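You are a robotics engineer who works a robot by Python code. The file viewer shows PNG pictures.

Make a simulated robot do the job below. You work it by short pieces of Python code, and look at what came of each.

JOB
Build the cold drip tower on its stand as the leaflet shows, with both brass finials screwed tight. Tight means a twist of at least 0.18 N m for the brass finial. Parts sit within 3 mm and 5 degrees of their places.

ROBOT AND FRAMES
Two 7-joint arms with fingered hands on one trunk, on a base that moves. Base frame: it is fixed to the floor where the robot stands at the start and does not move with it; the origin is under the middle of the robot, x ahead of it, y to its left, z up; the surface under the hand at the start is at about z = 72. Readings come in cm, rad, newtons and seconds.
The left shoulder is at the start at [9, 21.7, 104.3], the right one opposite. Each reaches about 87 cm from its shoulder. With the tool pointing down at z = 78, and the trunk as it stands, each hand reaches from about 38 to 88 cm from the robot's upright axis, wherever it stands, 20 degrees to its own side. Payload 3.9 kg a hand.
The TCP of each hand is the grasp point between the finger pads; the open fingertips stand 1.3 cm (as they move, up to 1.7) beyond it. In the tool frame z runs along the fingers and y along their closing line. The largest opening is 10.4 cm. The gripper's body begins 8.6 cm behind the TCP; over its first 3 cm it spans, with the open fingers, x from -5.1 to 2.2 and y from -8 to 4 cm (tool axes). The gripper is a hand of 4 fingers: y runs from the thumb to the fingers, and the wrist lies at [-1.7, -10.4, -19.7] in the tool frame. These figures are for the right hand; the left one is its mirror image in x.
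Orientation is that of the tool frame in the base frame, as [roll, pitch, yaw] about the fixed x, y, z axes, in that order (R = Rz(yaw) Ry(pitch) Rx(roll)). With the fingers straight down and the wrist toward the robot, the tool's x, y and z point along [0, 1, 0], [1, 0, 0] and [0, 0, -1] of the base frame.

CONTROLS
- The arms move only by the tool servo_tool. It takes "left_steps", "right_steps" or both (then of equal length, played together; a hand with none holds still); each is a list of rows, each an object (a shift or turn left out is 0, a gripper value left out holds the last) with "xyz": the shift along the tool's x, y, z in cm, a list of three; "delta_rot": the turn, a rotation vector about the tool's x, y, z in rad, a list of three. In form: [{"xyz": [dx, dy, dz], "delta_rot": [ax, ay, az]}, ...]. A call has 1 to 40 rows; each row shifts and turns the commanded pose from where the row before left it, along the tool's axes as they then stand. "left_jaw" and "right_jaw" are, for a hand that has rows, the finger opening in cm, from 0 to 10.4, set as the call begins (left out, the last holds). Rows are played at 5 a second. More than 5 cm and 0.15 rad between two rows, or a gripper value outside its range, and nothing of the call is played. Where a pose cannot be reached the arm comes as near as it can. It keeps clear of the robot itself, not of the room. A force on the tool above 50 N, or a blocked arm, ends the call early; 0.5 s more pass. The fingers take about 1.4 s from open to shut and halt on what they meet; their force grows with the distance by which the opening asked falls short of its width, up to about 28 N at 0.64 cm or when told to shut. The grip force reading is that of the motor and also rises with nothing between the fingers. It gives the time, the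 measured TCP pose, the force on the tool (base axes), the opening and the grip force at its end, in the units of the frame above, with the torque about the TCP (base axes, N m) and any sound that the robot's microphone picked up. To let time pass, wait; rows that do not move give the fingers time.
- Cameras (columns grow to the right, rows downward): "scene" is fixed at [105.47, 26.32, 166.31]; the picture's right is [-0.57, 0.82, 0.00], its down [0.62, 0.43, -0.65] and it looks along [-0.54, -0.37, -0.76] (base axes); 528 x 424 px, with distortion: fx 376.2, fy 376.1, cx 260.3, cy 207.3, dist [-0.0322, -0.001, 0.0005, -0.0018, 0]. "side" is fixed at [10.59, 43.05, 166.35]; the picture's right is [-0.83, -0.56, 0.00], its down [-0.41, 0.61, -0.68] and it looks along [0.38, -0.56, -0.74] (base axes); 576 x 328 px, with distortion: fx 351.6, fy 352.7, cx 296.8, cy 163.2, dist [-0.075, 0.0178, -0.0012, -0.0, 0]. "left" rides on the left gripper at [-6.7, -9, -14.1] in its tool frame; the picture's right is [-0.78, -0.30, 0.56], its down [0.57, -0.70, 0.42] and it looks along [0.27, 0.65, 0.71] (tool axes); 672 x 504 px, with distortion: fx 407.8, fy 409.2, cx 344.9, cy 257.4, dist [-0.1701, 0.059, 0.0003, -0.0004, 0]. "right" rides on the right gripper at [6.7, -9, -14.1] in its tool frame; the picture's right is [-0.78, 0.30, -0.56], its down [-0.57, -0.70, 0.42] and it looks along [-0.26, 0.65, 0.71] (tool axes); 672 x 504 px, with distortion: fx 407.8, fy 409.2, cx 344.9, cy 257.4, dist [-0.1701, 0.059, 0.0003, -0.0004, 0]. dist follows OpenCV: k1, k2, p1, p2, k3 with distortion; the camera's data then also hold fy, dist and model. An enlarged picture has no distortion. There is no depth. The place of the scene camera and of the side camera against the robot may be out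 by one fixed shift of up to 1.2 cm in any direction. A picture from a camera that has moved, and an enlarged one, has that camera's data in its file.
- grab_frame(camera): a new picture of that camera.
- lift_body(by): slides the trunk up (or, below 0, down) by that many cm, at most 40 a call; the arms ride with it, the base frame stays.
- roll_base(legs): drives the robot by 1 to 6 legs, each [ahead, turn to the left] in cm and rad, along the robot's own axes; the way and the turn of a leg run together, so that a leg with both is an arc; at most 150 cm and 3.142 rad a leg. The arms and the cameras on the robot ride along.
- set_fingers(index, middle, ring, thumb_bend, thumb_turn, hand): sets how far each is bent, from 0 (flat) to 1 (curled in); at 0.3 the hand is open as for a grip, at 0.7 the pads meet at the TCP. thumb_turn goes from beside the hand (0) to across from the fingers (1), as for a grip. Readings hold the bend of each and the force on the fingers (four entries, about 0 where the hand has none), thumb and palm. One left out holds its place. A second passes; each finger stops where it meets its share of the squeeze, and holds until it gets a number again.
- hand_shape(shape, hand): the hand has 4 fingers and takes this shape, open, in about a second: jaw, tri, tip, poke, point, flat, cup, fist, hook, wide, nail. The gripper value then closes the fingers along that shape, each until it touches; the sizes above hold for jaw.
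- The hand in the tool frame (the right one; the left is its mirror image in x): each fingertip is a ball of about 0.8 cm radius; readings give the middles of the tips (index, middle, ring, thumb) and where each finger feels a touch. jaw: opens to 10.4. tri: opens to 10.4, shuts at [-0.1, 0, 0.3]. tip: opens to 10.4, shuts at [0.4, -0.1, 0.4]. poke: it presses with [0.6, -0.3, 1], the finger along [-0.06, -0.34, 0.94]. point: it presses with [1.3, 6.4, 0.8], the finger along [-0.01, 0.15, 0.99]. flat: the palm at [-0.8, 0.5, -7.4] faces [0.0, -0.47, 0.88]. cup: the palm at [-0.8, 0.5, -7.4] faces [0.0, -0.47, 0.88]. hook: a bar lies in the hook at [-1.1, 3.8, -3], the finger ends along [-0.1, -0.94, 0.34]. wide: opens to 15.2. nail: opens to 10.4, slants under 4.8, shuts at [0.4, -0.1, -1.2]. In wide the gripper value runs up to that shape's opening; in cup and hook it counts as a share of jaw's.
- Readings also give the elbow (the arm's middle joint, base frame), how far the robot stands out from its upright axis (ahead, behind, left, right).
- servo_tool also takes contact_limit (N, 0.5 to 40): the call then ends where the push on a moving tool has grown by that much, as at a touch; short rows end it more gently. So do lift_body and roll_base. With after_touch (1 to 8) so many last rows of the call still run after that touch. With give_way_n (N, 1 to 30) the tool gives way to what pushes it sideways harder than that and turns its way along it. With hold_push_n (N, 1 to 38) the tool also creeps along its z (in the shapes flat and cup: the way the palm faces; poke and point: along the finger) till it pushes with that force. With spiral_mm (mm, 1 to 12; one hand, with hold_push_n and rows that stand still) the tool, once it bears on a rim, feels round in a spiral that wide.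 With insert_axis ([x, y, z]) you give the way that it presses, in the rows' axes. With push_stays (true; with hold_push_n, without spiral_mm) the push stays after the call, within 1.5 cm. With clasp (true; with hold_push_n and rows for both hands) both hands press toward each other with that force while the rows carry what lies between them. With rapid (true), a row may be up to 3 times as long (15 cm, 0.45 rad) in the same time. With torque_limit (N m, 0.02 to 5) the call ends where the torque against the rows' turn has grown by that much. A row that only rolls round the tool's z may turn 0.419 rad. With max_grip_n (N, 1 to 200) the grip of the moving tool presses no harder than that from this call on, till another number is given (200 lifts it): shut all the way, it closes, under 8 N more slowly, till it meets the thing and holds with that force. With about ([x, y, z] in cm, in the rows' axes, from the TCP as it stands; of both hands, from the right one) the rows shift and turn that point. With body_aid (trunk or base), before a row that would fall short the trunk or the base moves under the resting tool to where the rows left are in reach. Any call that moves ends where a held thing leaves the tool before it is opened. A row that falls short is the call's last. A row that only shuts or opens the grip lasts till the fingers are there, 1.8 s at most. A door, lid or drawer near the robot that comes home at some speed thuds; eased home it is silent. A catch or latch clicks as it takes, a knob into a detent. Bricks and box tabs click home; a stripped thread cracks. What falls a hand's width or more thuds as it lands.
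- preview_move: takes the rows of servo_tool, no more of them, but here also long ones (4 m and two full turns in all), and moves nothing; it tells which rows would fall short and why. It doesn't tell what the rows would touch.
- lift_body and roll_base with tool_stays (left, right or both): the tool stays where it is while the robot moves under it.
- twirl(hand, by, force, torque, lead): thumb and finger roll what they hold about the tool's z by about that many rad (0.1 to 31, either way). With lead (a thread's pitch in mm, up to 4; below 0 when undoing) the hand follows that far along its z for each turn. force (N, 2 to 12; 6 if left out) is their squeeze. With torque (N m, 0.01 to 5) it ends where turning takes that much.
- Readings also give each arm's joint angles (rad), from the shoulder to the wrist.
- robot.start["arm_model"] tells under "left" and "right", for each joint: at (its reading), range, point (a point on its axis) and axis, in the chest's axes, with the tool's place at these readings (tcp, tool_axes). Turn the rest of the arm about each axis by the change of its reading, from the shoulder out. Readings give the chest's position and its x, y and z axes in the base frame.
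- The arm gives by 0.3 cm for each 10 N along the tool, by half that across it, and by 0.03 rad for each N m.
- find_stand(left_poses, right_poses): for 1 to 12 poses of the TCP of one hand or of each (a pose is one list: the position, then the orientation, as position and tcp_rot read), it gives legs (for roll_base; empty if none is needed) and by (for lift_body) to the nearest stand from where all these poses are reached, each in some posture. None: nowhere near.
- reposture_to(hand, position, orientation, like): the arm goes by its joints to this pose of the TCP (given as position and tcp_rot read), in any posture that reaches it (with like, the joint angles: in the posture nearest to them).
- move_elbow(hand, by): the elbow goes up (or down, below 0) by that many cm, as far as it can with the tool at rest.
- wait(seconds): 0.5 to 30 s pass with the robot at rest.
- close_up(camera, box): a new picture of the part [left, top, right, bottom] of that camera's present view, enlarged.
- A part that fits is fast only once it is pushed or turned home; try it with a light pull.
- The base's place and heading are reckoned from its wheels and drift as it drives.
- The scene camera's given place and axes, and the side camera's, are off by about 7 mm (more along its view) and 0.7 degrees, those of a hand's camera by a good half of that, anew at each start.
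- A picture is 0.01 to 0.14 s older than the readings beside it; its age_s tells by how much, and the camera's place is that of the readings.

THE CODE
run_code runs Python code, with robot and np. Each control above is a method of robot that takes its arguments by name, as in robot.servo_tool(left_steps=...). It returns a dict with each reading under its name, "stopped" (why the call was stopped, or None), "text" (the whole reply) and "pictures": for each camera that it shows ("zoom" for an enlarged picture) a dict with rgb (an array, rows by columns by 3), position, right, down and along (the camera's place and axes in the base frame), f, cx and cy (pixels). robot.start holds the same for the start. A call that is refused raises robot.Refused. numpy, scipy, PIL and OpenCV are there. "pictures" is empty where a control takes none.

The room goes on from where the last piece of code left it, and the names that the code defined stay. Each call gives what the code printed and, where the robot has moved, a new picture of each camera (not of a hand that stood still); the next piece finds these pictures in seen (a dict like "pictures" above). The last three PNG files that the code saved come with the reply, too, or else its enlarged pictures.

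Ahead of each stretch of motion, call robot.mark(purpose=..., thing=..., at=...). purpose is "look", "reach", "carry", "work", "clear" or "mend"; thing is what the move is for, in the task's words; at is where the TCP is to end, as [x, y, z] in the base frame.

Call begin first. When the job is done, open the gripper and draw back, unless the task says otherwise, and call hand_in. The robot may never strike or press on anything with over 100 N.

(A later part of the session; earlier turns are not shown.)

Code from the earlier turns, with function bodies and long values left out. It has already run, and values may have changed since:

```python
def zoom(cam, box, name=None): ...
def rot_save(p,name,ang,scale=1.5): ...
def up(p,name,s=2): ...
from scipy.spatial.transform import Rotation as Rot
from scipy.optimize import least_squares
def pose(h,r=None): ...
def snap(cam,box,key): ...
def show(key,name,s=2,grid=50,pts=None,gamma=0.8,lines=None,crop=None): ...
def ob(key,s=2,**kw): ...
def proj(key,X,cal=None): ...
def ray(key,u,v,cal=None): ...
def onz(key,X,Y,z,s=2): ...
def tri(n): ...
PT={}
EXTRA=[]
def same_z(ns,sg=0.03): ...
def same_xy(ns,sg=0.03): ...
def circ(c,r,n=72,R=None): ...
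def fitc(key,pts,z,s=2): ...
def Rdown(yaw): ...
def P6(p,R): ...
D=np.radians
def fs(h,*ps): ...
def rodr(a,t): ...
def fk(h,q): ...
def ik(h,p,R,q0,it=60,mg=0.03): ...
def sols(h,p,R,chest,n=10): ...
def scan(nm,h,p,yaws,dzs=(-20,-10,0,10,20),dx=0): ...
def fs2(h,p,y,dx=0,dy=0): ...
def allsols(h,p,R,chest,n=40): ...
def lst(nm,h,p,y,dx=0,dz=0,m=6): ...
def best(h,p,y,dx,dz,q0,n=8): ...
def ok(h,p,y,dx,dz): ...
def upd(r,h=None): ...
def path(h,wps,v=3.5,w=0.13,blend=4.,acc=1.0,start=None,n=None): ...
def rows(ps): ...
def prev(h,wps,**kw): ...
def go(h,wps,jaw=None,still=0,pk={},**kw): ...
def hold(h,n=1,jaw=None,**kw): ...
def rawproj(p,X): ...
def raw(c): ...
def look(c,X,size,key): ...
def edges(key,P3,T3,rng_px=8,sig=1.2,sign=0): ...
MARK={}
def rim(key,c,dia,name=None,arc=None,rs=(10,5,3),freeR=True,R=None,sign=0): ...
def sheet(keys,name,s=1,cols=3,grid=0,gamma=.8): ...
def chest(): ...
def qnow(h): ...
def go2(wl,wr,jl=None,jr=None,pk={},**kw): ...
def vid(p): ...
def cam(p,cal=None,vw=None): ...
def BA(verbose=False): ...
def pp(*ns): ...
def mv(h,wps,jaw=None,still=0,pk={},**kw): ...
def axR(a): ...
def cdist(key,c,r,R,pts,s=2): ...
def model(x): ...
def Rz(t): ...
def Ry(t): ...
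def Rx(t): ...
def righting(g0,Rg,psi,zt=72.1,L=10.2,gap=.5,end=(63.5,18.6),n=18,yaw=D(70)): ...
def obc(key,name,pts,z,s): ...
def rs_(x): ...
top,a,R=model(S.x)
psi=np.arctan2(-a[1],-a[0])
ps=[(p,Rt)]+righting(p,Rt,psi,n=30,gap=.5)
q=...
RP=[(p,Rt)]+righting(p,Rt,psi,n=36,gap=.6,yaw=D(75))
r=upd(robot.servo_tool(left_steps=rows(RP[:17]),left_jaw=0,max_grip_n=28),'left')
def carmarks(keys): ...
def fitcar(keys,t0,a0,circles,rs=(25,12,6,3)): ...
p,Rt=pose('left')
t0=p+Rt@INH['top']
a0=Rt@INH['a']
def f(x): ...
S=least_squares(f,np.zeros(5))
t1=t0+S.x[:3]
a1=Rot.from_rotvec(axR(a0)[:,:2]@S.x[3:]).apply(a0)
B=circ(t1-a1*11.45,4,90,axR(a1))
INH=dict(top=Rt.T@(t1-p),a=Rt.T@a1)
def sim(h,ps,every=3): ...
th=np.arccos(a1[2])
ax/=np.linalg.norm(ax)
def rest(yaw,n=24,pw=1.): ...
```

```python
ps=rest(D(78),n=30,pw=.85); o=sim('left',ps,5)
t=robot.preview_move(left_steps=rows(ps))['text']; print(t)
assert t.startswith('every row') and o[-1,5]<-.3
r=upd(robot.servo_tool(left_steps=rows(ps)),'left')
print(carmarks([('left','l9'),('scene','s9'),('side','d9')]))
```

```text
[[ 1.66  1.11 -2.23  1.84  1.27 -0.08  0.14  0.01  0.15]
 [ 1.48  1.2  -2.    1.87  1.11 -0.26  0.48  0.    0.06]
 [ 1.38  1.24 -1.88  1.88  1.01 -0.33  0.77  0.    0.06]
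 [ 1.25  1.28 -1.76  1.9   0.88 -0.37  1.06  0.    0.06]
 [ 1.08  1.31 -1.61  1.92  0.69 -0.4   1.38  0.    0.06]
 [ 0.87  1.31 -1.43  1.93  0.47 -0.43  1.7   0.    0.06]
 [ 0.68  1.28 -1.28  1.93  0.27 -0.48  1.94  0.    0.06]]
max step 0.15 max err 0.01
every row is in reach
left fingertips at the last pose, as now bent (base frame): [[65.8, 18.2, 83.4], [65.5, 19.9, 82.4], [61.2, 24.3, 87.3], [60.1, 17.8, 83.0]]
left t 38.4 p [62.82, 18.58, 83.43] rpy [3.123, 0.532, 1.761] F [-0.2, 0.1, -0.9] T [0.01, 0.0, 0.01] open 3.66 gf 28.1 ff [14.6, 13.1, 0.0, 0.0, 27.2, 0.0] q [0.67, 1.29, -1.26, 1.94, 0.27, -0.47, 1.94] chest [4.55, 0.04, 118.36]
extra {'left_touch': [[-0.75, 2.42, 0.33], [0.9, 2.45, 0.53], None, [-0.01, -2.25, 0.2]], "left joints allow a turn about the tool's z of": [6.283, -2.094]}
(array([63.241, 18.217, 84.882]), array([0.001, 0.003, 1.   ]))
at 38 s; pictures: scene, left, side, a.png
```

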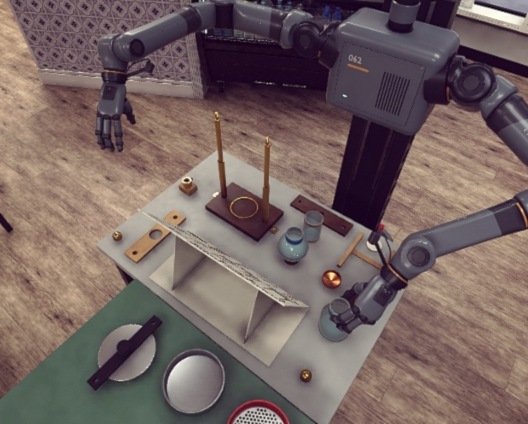

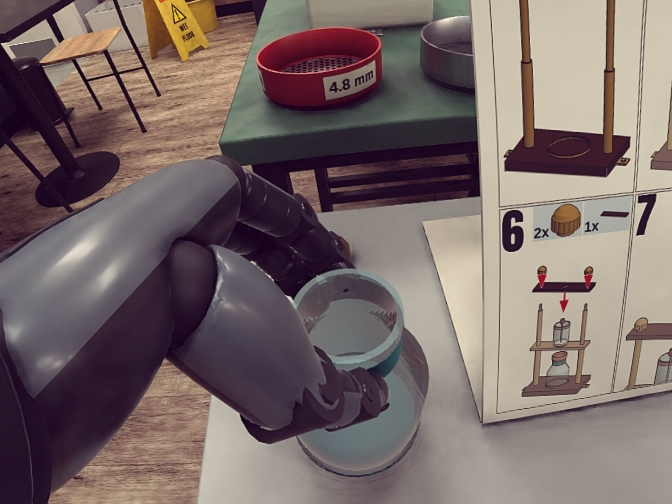

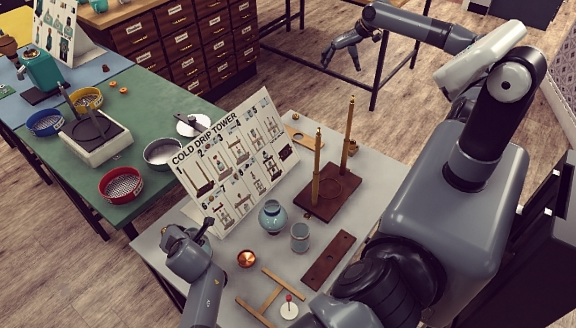

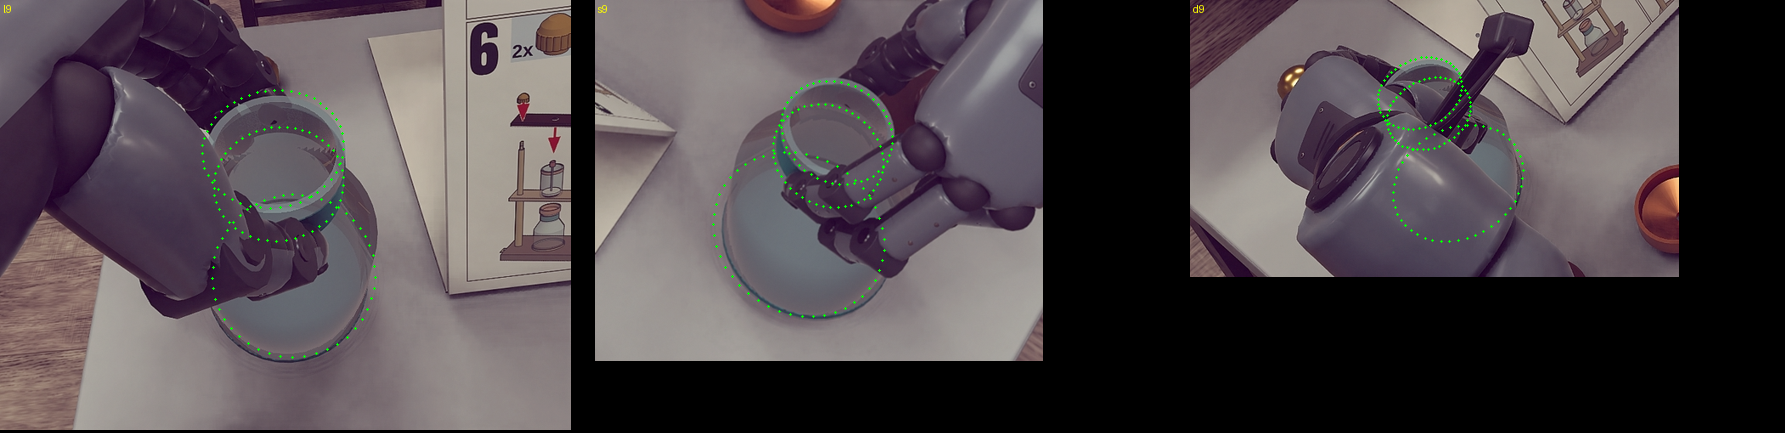

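```python
p,Rt=pose('left')
r=go('left',[(p-[0,0,2.0],None)],pk=dict(v=.25,acc=.25),contact_limit=3.0)
print(r['text'].split('\n')[-3:])
r=hold('left',4,jaw=7.0)
p,Rt=pose('left'); t=p+Rt@INH['top']; t[2]=83.5
look('left',t,10,'l10'); look('scene',t-[0,0,5],16,'s10')
rim('l10',t,4.8,rs=(20,8,4)); rim('s10',t-[0,0,10.65],8.04,rs=(12,6,3))
sheet(['l10','s10'],'a.png',s=1.1)
```

```text
left t 40.4 p [62.87, 18.57, 82.14] rpy [3.125, 0.532, 1.762] F [0.5, -0.1, -1.3] T [0.01, -0.02, 0.01] open 3.66 gf 27.6 ff [14.3, 13.5, 0.1, 0.0, 27.4, 0.1] q [0.64, 1.26, -1.25, 1.9, 0.25, -0.46, 1.94] chest [4.54, 0.03, 118.35]
STOPPED: stopped in row 8 (left hand): the force on the tool changed by as much as was asked; the commanded pose now lies on the row's line, as far along as the tool got
extra {'left_touch': [[-0.75, 2.39, 0.27], [0.91, 2.5, 0.53], None, [0.01, -2.32, 0.19]], "left joints allow a turn about the tool's z of": [6.283, -2.094], 'stopped in row 8 (left hand)': "the force on the tool changed by as much as was asked; the commanded pose now lies on the row's line, as far along as the tool got"}
['chest position: [4.54, 0.03, 118.35]', 'chest axes: [[1.0, 0.0013, -0.0002], [-0.0013, 1.0, 0.0001], [0.0002, -0.0001, 1.0]]', "stopped in row 8 (left hand): the force on the tool changed by as much as was asked; the commanded pose now lies on the row's line, as far along as the tool got"]
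left t 42.4 p [62.87, 18.56, 82.12] rpy [3.123, 0.532, 1.761] F [-0.3, 0.8, 0.3] T [-0.03, 0.01, -0.02] open 7.04 gf 0.1 ff [0.0, 0.0, 0.0, 0.0, 0.1, 0.0] q [0.64, 1.26, -1.25, 1.9, 0.24, -0.46, 1.94] chest [4.53, 0.03, 118.36]
extra {'left_mean force': [-0.12, 0.07, -0.17], 'right_mean force': [-0.1, 0.09, -0.12], "left joints allow a turn about the tool's z of": [6.283, -2.094]}
l10 None [63.123 18.207 83.5  ] dia 4.493 inl 0.35
s10 None [63.24  18.388 72.85 ] dia 8.042 inl 0.62
at 42 s; pictures: scene, left, side, a.png
```

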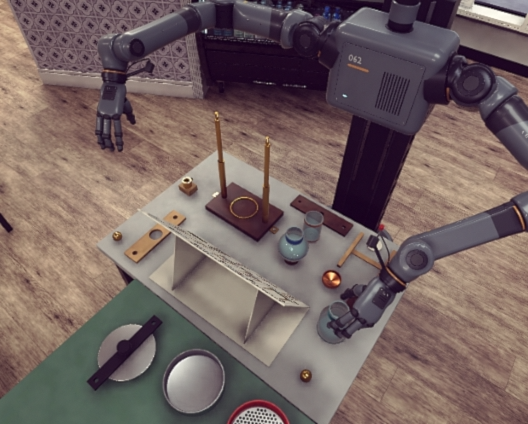

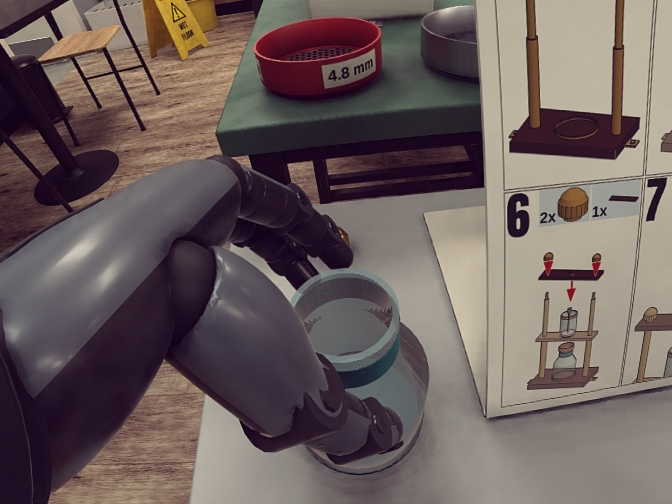

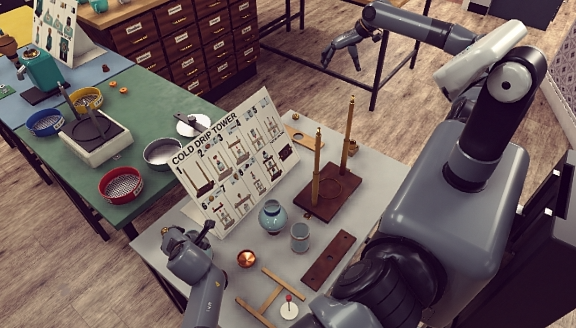

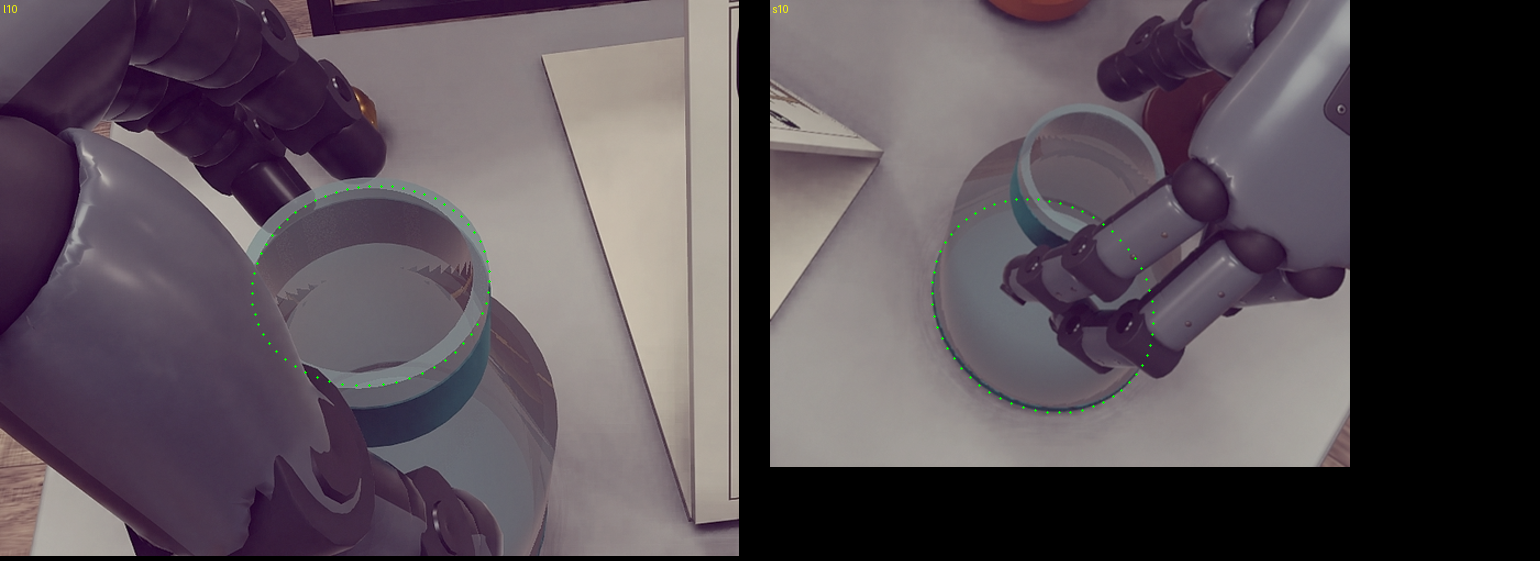

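```python
c1=fitc('l10',[(246,250),(375,178),(490,280),(350,388),(300,195),(440,365)],83.5,1.1); c2=fitc('s10',[(X-770,Y) for X,Y in[(1017,165),(1085,102),(1165,165),(1040,115),(1140,122)]],83.5,1.1); print(c1,c2)
c=(c1[0]+c2[0])/2
r=mv('left',[(c+[0,0,-.9],Rdown(D(0)))],pk=dict(v=1,w=.05,acc=.4),contact_limit=2.5)
assert not r['stopped']
r=hold('left',1,jaw=0,max_grip_n=20)
p,Rt=pose('left'); INH=dict(top=Rt.T@(c-p),a=Rt.T@[0,0,1]); print(INH)
print(carmarks([('left','l11'),('scene','s11')]))
```

```text
(array([63.233, 18.336, 83.5  ]), np.float64(4.802), np.float64(0.026)) (array([63.115, 18.354, 83.5  ]), np.float64(4.996), np.float64(0.048))
left t 45.7 p [63.08, 18.34, 82.78] rpy [3.139, -0.002, 1.57] F [0.4, 0.4, 0.1] T [-0.02, 0.0, -0.01] open 7.04 gf 0.0 ff [0.0, 0.0, 0.1, 0.1, 0.1, 0.1] q [1.02, 1.17, -1.52, 1.96, 0.5, -0.91, 1.48] chest [4.38, -0.03, 118.13]
extra {"left joints allow a turn about the tool's z of": [0.698, -2.094]}
left t 47.6 p [63.04, 18.33, 82.76] rpy [3.139, 0.0, 1.57] F [-0.2, 0.6, -0.9] T [0.01, -0.05, 0.03] open 3.92 gf 20.0 ff [9.9, 10.6, 0.0, 0.0, 20.3, 0.1] q [1.02, 1.17, -1.52, 1.96, 0.5, -0.91, 1.48] chest [4.36, -0.03, 118.13]
extra {'left_mean force': [0.04, -0.05, -0.04], 'left_touch': [[-0.69, 2.33, 0.3], [0.99, 2.21, 0.42], None, [0.04, -2.53, 0.26]], 'right_mean force': [-0.09, 0.14, -0.01], "left joints allow a turn about the tool's z of": [0.698, -2.094]}
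{'top': array([ 0.015,  0.136, -0.74 ]), 'a': array([ 0.   ,  0.003, -1.   ])}
(array([63.174, 18.345, 83.5  ]), array([ 0., -0.,  1.]))
at 48 s; pictures: scene, left, side, a.png
```

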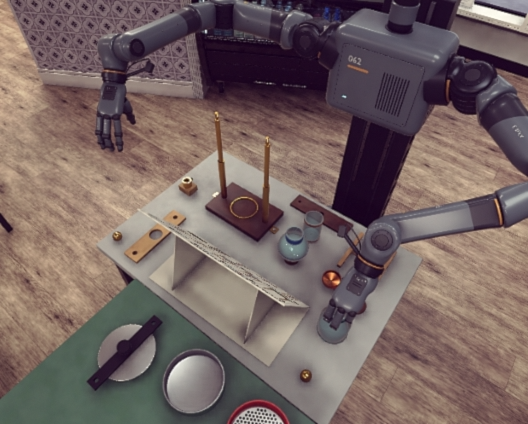

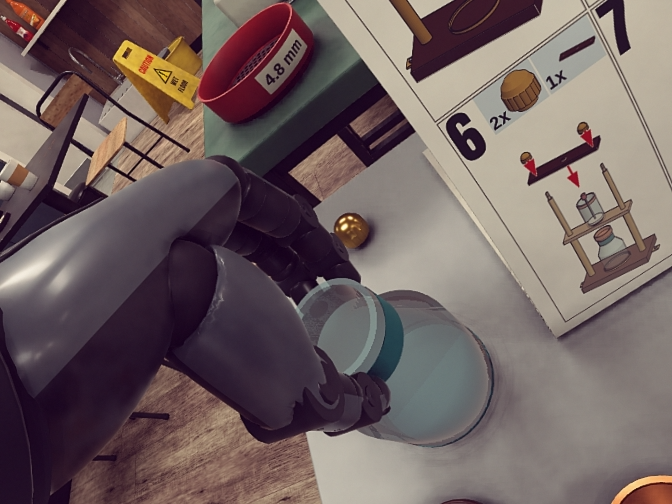

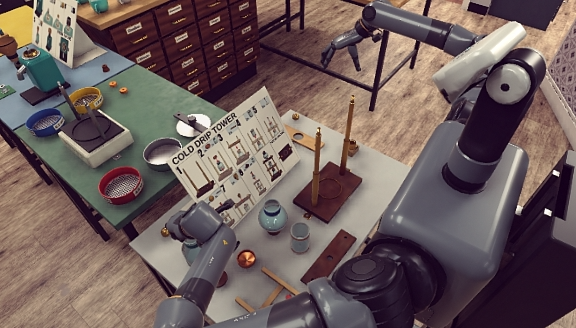

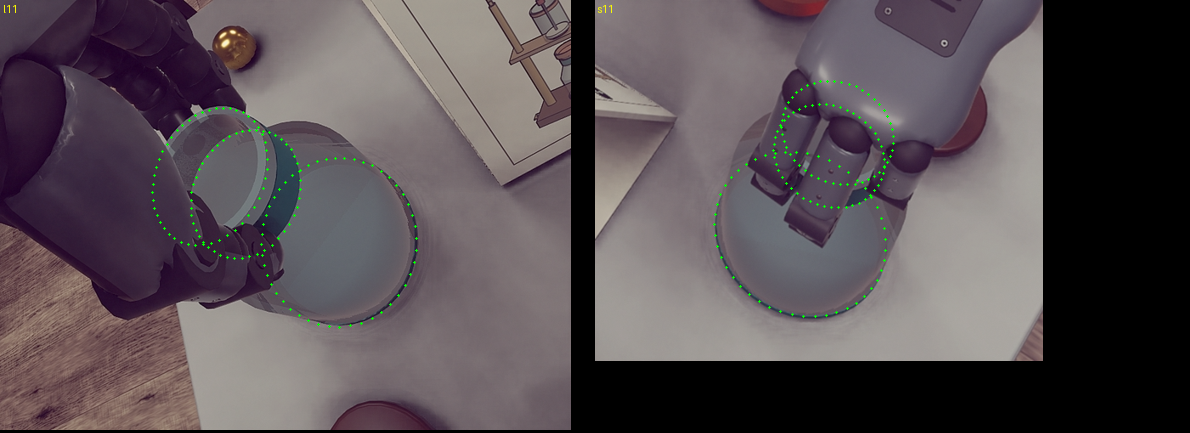

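```python
def segd(p,a,b):
    t=np.clip((p-a)@(b-a)/((b-a)@(b-a)),0,1); return np.linalg.norm(a+t*(b-a)-p)
def clear(h,ps,q=None,ch=None):
    q=qnow(h) if q is None else q; ch=chest() if ch is None else ch; m=99; info=[]
    posts=[np.r_[PT[n][:2],z] for n in('studL','studR') for z in np.arange(76,110,1.5)]
    for pp_,RR in ps[1:]:
        q,e=ik(h,pp_-ch,RR,q,mg=0); P=fk(h,q)[2]+ch
        d=min(min(segd(x,P[1],P[3]),segd(x,P[3],P[5])) for x in posts); info.append(np.r_[pp_,q,P[3],d,e])
    info=np.array(info); print('min link-axis to post',info[:,-2].min().round(1),'max err',info[:,-1].max().round(2),'min|q6|',np.abs(info[:,8]).min().round(2),'max q step',np.abs(np.diff(info[:,3:10],axis=0)).max().round(2),'end q',np.round(q,2),'elbow',np.round(P[3])); return info
def stand():
    c=(PT['studL']+PT['studR'])/2; d=PT['studL']-PT['studR']; return c,np.arctan2(d[1],d[0])-np.pi/2
C,YS=stand(); print(C,np.degrees(YS))
wps=[((62.5,18,95),Rdown(0)),((52,6,122.5),Rdown(D(-8))),((C[0],C[1],122.5),Rdown(D(-10))),((C[0],C[1],112),None)]
ps=path('left',wps+[((C[0],C[1],85),None)],v=3); i=clear('left',ps); print(np.round(i[::4],2)); print(robot.preview_move(left_steps=rows(ps)[:40])['text'],len(ps))
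```

```text
[ 44.272 -23.93  107.296] -2.5921269519396737
min link-axis to post 9.3 max err 0.01 min|q6| 0.92 max q step 0.09 end q [ 1.74  0.02 -1.83  1.72  0.9  -1.24  2.15] elbow [ 40.  10. 121.]
[[ 63.01  18.31  83.44   1.03   1.19  -1.51   1.98   0.52  -0.92   1.48  30.85  44.68 115.23  36.3    0.01]
 [ 62.44  17.89  93.53   1.19   1.32  -1.43   2.15   0.77  -1.04   1.38  29.76  45.8  120.39  36.02   0.  ]
 [ 59.1   14.11 103.9    1.38   1.38  -1.3    2.31   1.04  -1.21   1.33  29.28  45.59 124.71  35.13   0.  ]
 [ 55.23   9.69 114.04   1.59   1.35  -1.15   2.34   1.34  -1.39   1.31  30.04  43.92 128.67  37.2    0.  ]
 [ 51.54   3.97 122.27   1.8    1.2   -1.05   2.25   1.55  -1.56   1.35  32.48  39.9  132.44  40.04   0.  ]
 [ 48.59  -7.21 122.5    1.95   0.85  -1.11   2.11   1.52  -1.62   1.55  36.99  30.56 134.92  35.62   0.  ]
 [ 45.66 -18.56 122.5    2.09   0.5   -1.16   1.84   1.5   -1.64   1.65  37.59  19.65 136.68  33.94   0.  ]
 [ 44.27 -23.93 116.34   2.09   0.32  -1.26   1.77   1.42  -1.56   1.75  37.8   14.62 134.87  28.53   0.  ]
 [ 44.27 -23.93 104.62   1.97   0.25  -1.46   1.87   1.23  -1.44   1.92  39.59  13.83 130.48  18.76   0.  ]
 [ 44.27 -23.93  92.91   1.84   0.13  -1.68   1.82   1.03  -1.32   2.07  40.35  11.84 125.19  10.93   0.  ]
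 [ 44.27 -23.93  85.     1.74   0.02  -1.83   1.72   0.9   -1.24   2.15  40.1   10.16 120.94   9.29   0.01]]
every row is in reach
left fingertips at the last pose, as now bent (base frame): [[46.9, -25.2, 85.1], [47.2, -23.3, 85.1], [44.2, -20.8, 91.4], [41.4, -23.4, 85.2]] 42
at 48 s; pictures: scene, side
```

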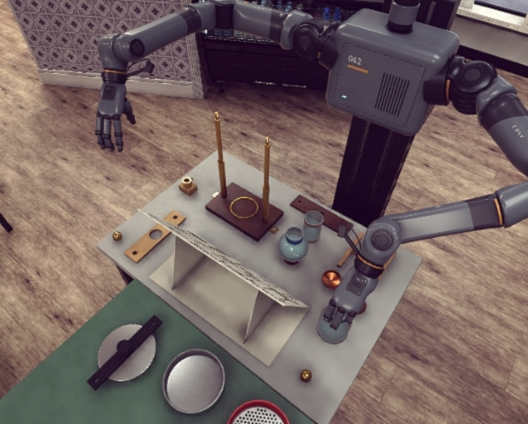

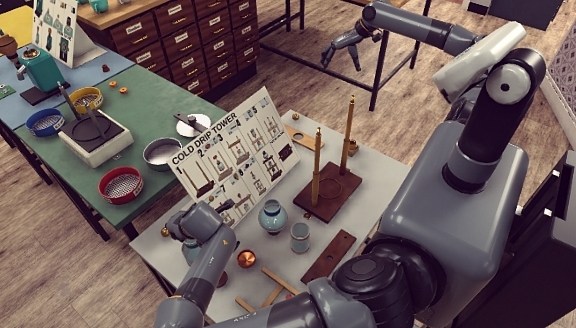

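```python
def clear(h,ps,q=None,ch=None):
    q=qnow(h) if q is None else q; ch=chest() if ch is None else ch; info=[]
    posts=[np.r_[PT[n][:2],z] for n in('studL','studR') for z in np.arange(76,110,1.5)]
    for pp_,RR in ps[1:]:
        q,e=ik(h,pp_-ch,RR,q,mg=0); _,_,P,A=fk(h,q); P=P+ch; w=P[4]+A[4]*((P[5]-P[4])@A[4]); e0=P[4]+A[4]*((P[3]-P[4])@A[4])
        d=min(min(segd(x,P[1],P[3]),segd(x,e0,w),segd(x,w,P[5])) for x in posts); info.append(np.r_[pp_,q,P[3],d,e])
    info=np.array(info); print('min link-axis to post',info[:,-2].min().round(1),'max err',info[:,-1].max().round(2),'min|q6|',np.abs(info[:,8]).min().round(2),'max q step',np.abs(np.diff(info[:,3:10],axis=0)).max().round(2),'end q',np.round(q,2),'elbow',np.round(P[3])); return info
wps=[((62.5,18,95),Rdown(0)),((52,6,122.5),None),((C[0],C[1],122.5),None),((C[0],C[1],111),None)]
i=clear('left',path('left',wps+[((C[0],C[1],85),None)],v=3))
robot.mark(purpose='carry',thing='carafe',at=[float(C[0]),float(C[1]),84.9])
r=mv('left',wps,pk=dict(v=2.6,acc=.5))
print(carmarks([('left','l12'),('scene','s12'),('side','d12')]))
```

```text
min link-axis to post 12.0 max err 0.01 min|q6| 0.92 max q step 0.09 end q [ 1.77 -0.04 -1.82  1.66  1.01 -1.33  2.27] elbow [ 39.   8. 121.]
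left t 56.4 p [44.58, -24.01, 110.83] rpy [3.139, -0.002, 1.57] F [0.6, 0.2, -1.7] T [0.0, 0.03, 0.0] open 3.82 gf 20.6 ff [10.2, 10.5, 0.0, 0.1, 20.1, 0.0] q [2.05, 0.22, -1.34, 1.76, 1.37, -1.61, 1.97] chest [4.52, 0.02, 118.28]
extra {'left_touch': [[-0.73, 2.23, 0.42], [0.98, 2.24, 0.39], None, [0.01, -2.38, 0.32]], "left joints allow a turn about the tool's z of": [2.967, -0.349]}
(array([ 44.714, -23.996, 111.57 ]), array([-0.   , -0.002,  1.   ]))
at 56 s; pictures: scene, left, side, a.png
```

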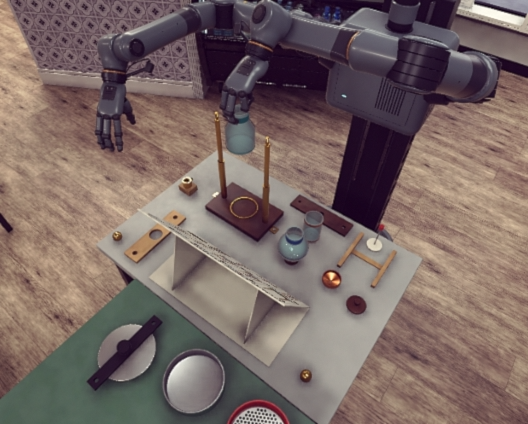

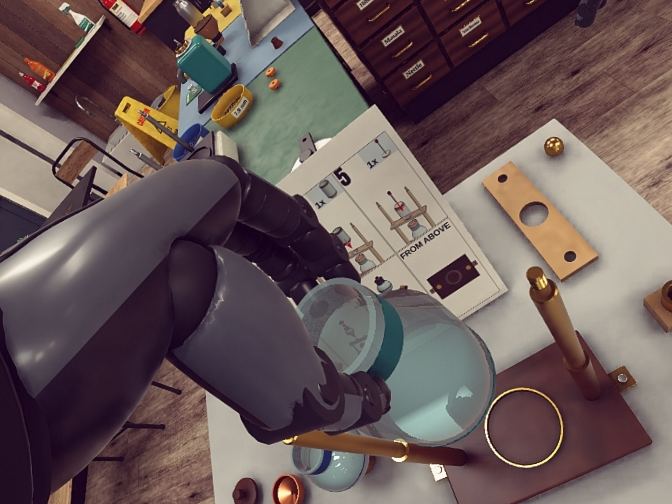

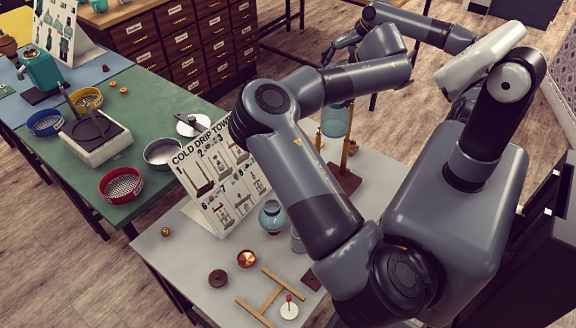

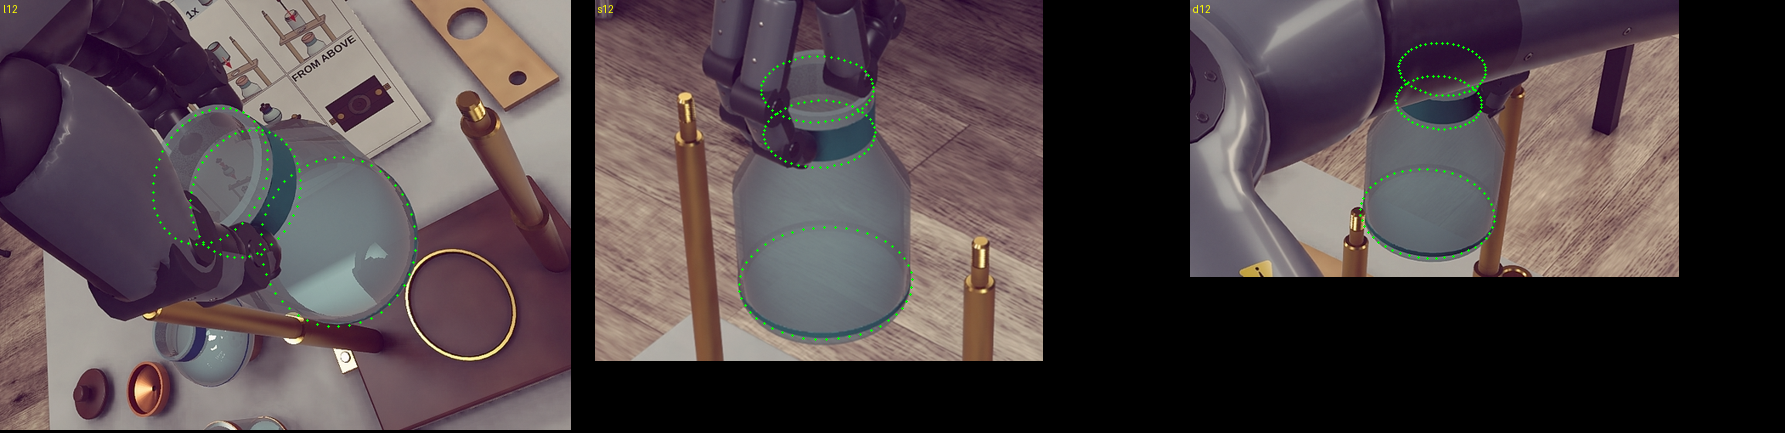

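```python
PT['ring']=np.r_[C[:2],74.55]
look('left',PT['ring'],12,'l12_ring'); rim('l12_ring',PT['ring'],8.85,'ring',rs=(20,8,4),sign=-1); 
rim('s_base',PT['ring'],8.85,'ring',rs=(5,3),sign=-1)
for n,dia in [('shC',4.05),('shN',1.55),('shF',1.55)]:
    look('left',PT[n],6,'l12_'+n); rim('l12_'+n,PT[n],dia,n,rs=(25,10,4))
look('left',PT['studR']-[0,0,1],4,'l12_stud'); MARK['l12_stud']=[proj('l12_stud',circ(PT['studR'],.3,24)),proj('l12_stud',circ(PT['shR'],.6,24))]
look('left',PT['fuTop'],8,'l12_fu'); rim('l12_fu',PT['fuTop'],5.38,'fuTop',rs=(20,8,4))
look('left',PT['scrR'] if 'scrR' in PT else np.array([43.7,-36.1,72.7]),4,'l12_scr')
sheet(['l12_ring','l12_shC','l12_stud','l12_fu','l12_scr','s_base'],'a.png',s=.85)
```

```text
l12_ring ring [ 44.419 -24.008  74.55 ] dia 8.357 inl 1.00
s_base ring [ 44.232 -23.967  74.55 ] dia 8.333 inl 1.00
l12_shC shC [ 67.946 -40.489  73.08 ] dia 4.092 inl 0.97
l12_shN shN [ 59.47  -40.324  73.075] dia 1.556 inl 1.00
l12_shF shF [ 76.42  -40.645  73.092] dia 1.551 inl 1.00
l12_fu fuTop [50.828 11.34  74.225] dia 5.116 inl 0.43
at 56 s; pictures: a.png
```

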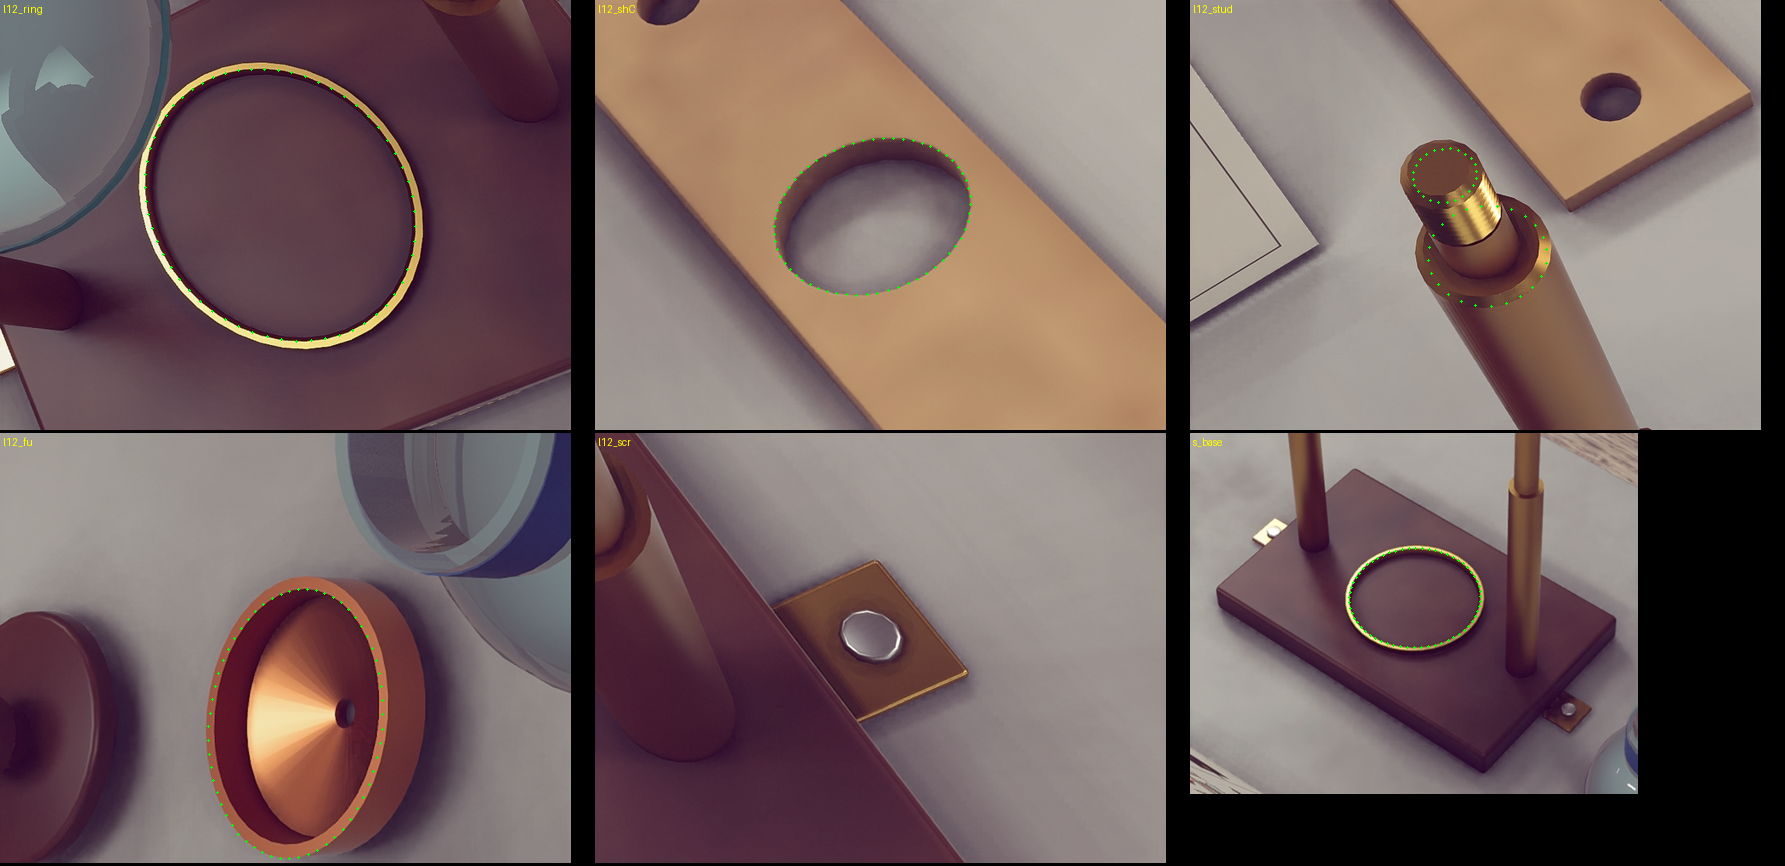

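```python
ob('l12_stud',s=.85,studR=(1440-1190,171))
obc('l12_fu','fuTop',[(206,735-433),(305,576-433),(388,705-433),(290,859-433)],PT['fuTop'][2],.85); ob('l12_fu',s=.85,fuHole=(345,713-433))
ob('l12_scr',s=.85,scrR=(871-595,635-433))
rim('d_base',PT['ring'],8.35,'ring',rs=(5,3),sign=-1)
EXTRA.append(lambda P:(P['ring'][:2]-(P['studL'][:2]+P['studR'][:2])/2)/.03)
BA(); pp('ring','studL','studR','footL','fuTop','shC','shN','shF')
C,YS=stand()
p,Rt=pose('left'); t0=p+Rt@INH['top']
t1,a1=fitcar(['l12','s12','d12'],t0,[0,0,1],[(0.68,2.42,['l12']),(2.28,2.42,['l12','s12','d12']),(10.6,4.0,['l12','s12','d12'])],rs=(8,5,3)); print(t1,a1,'base',t1-a1*11.4, 'tcp',p)
sheet(['l12','s12','d12'],'a.png',s=.85)
```

```text
l12_fu fuTop [50.944 11.279 74.225] 5.371 0.012
d_base ring [ 44.259 -23.965  74.55 ] dia 8.291 inl 0.76
rms 0.63 [('l0_car', 'lfBL', [-3.0, 1.2])]
scene [-1.616  0.088 -0.45 ] [ 0.159  0.143 -0.544]
side [-0.59  -0.699 -0.173] [ 0.109 -0.2   -0.176]
left [ 0.116  0.085 -0.143] [-0.092 -0.022  0.012]
right [ 0.159 -0.108  0.084] [-0.147  0.092  0.229]
ring [ 44.315 -23.927  74.58 ]
studL [ 44.683 -15.45  107.279]
studR [ 43.946 -32.405 107.258]
footL [ 44.693 -15.453  74.137]
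fuTop [50.825 11.505 74.206]
shC [ 67.904 -40.382  73.049]
shN [ 59.423 -40.237  73.045]
shF [ 76.394 -40.529  73.057]
[ 44.89  -23.917 111.638] [0.013 0.009 1.   ] base [ 44.742 -24.017 100.239] tcp [ 44.58 -24.01 110.83]
at 56 s; pictures: a.png
```

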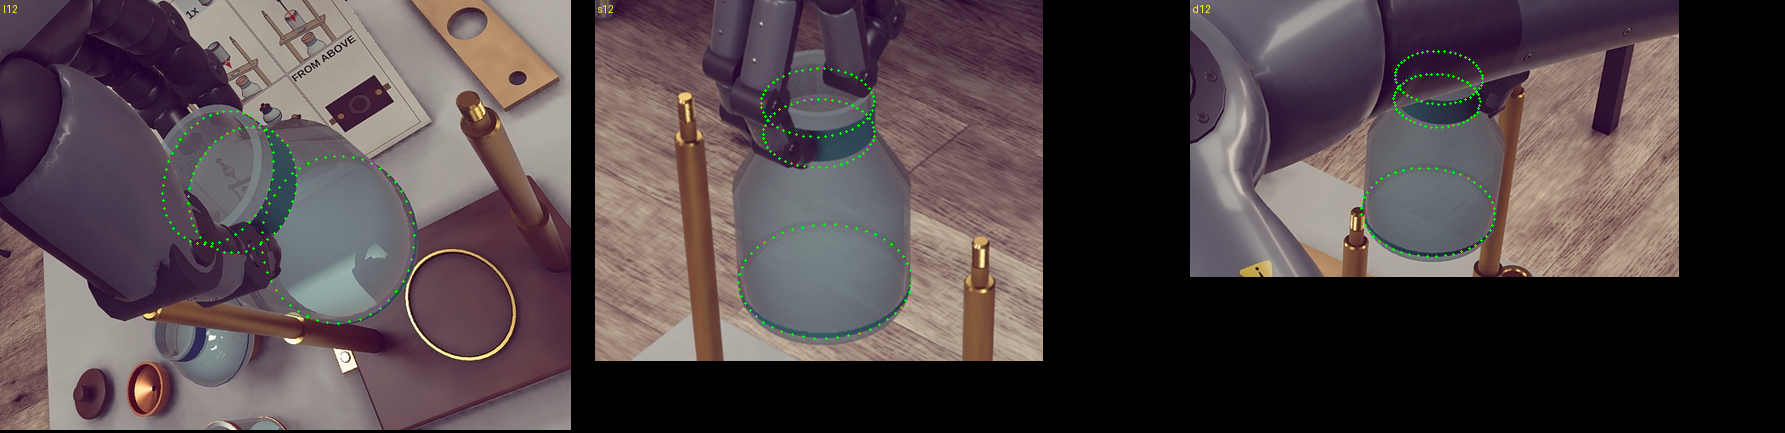

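```python
INH=dict(top=Rt.T@(t1-p),a=Rt.T@a1); off=t1-a1*11.4-p
tg=np.r_[PT['ring'][:2],75.6]-off
r=mv('left',[(tg+[0,0,8],Rdown(0)),(tg,None)],pk=dict(v=1.8,acc=.3))
t0,a0=carmarks([('left','l13'),('scene','s13'),('side','d13')])
t1,a1=fitcar(['l13','s13'],t0,a0,[(0.68,2.42,['l13']),(2.28,2.42,['l13','s13']),(10.6,4.0,['l13','s13'])],rs=(6,4,3)); print(t1,a1,'base',t1-a1*11.4)
for k in['l13','s13']: rim(k,PT['ring'],8.85,rs=(6,3),sign=1,freeR=False)
sheet(['l13','s13'],'a.png',s=1.25)
```

```text
left t 60.6 p [44.04, -23.82, 86.28] rpy [-3.134, 0.004, 1.57] F [0.3, -0.4, -1.7] T [0.0, 0.01, 0.01] open 3.8 gf 19.5 ff [10.1, 10.6, 0.0, 0.0, 19.8, 0.0] q [1.76, -0.02, -1.79, 1.68, 1.0, -1.35, 2.25] chest [4.55, 0.0, 118.53]
extra {'left_touch': [[-0.75, 2.31, 0.38], [1.0, 2.2, 0.43], None, [-0.13, -2.47, 0.28]], "left joints allow a turn about the tool's z of": [1.745, -0.349]}
[ 44.277 -23.862  87.225] [ 0.017 -0.004  1.   ] base [ 44.086 -23.815  75.827]
l13 None [ 44.407 -24.012  74.58 ] dia 8.850 inl 0.57
s13 None [ 44.309 -23.916  74.58 ] dia 8.850 inl 0.58
at 61 s; pictures: scene, left, side, a.png
```

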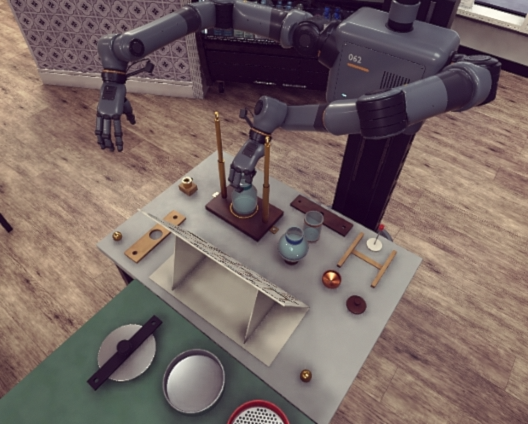

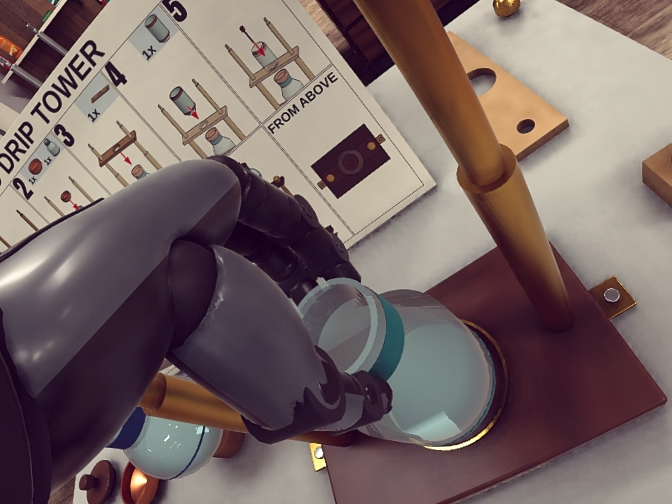

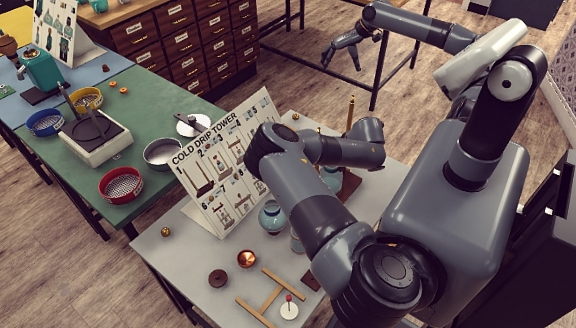

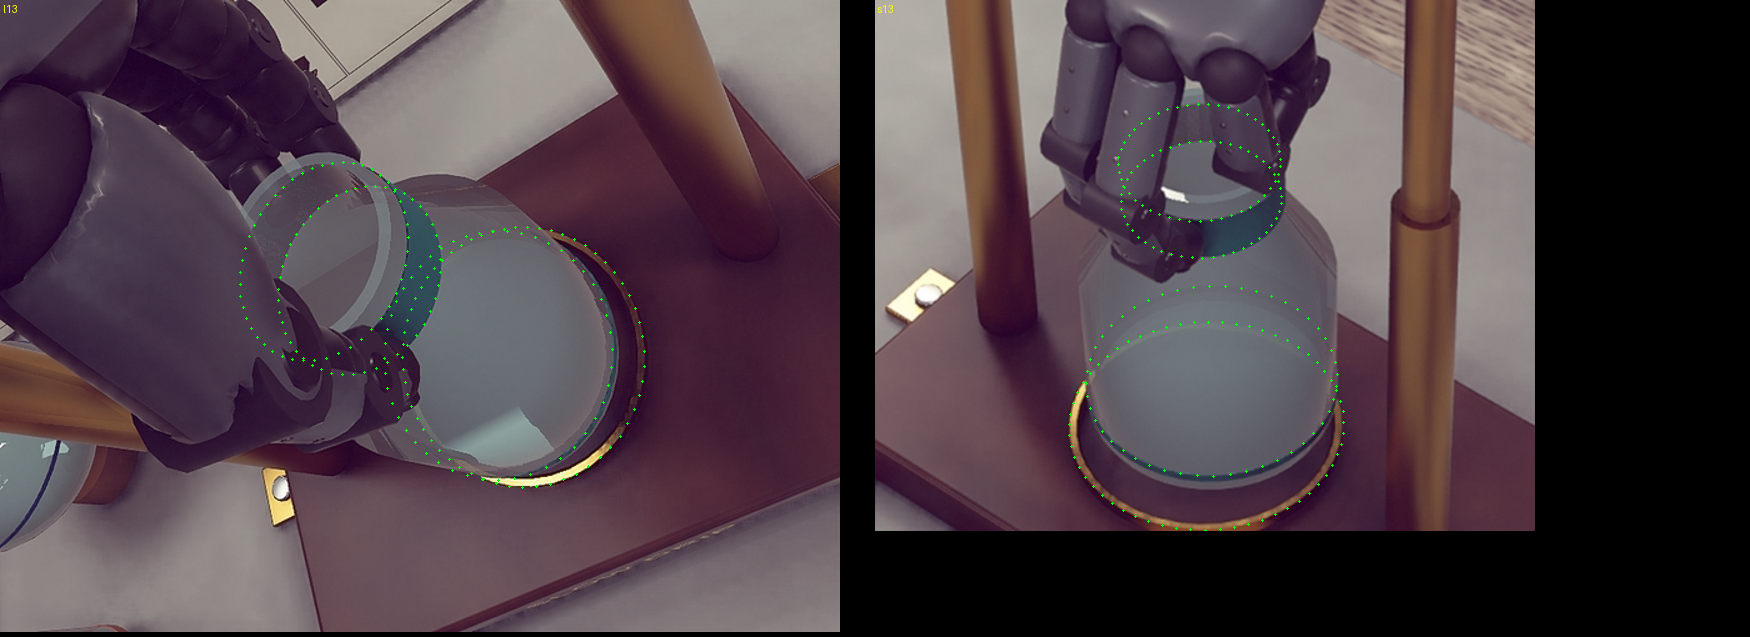

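```python
p,Rt=pose('left')
r=go('left',[(p+[.24,-.12,-.6],None),(p+[.24,-.12,-2.2],None)],pk=dict(v=.25,acc=.25,blend=.2),contact_limit=3.5)
t0,a0=carmarks([('left','l14'),('scene','s14')])
t1,a1=fitcar(['l14','s14'],t0,a0,[(0.68,2.42,['l14']),(2.28,2.42,['l14','s14']),(10.6,4.0,['l14','s14'])],rs=(4,3)); print(t1,a1,'base',t1-a1*11.4)
MARK['l14']=[];MARK['s14']=[]
sheet(['l14','s14'],'a.png',s=1.25)
```

```text
left t 63.0 p [44.08, -23.96, 84.48] rpy [-3.137, 0.005, 1.568] F [0.4, -1.0, -1.2] T [-0.04, -0.07, 0.0] open 3.75 gf 20.4 ff [9.8, 11.0, 0.0, 0.0, 19.1, 0.1] q [1.58, -0.03, -1.75, 1.64, 0.86, -1.44, 2.18] chest [4.55, 0.0, 118.51]
STOPPED: stopped in row 9 (left hand): the force on the tool changed by as much as was asked; the commanded pose now lies on the row's line, as far along as the tool got
extra {'left_touch': [[-0.68, 2.33, 0.36], [1.01, 2.26, 0.41], None, [-0.09, -2.52, 0.3]], "left joints allow a turn about the tool's z of": [1.745, -0.524], 'stopped in row 9 (left hand)': "the force on the tool changed by as much as was asked; the commanded pose now lies on the row's line, as far along as the tool got"}
[ 44.3   -23.943  85.248] [0.007 0.001 1.   ] base [ 44.215 -23.957  73.849]
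at 63 s; pictures: scene, left, side, a.png
```

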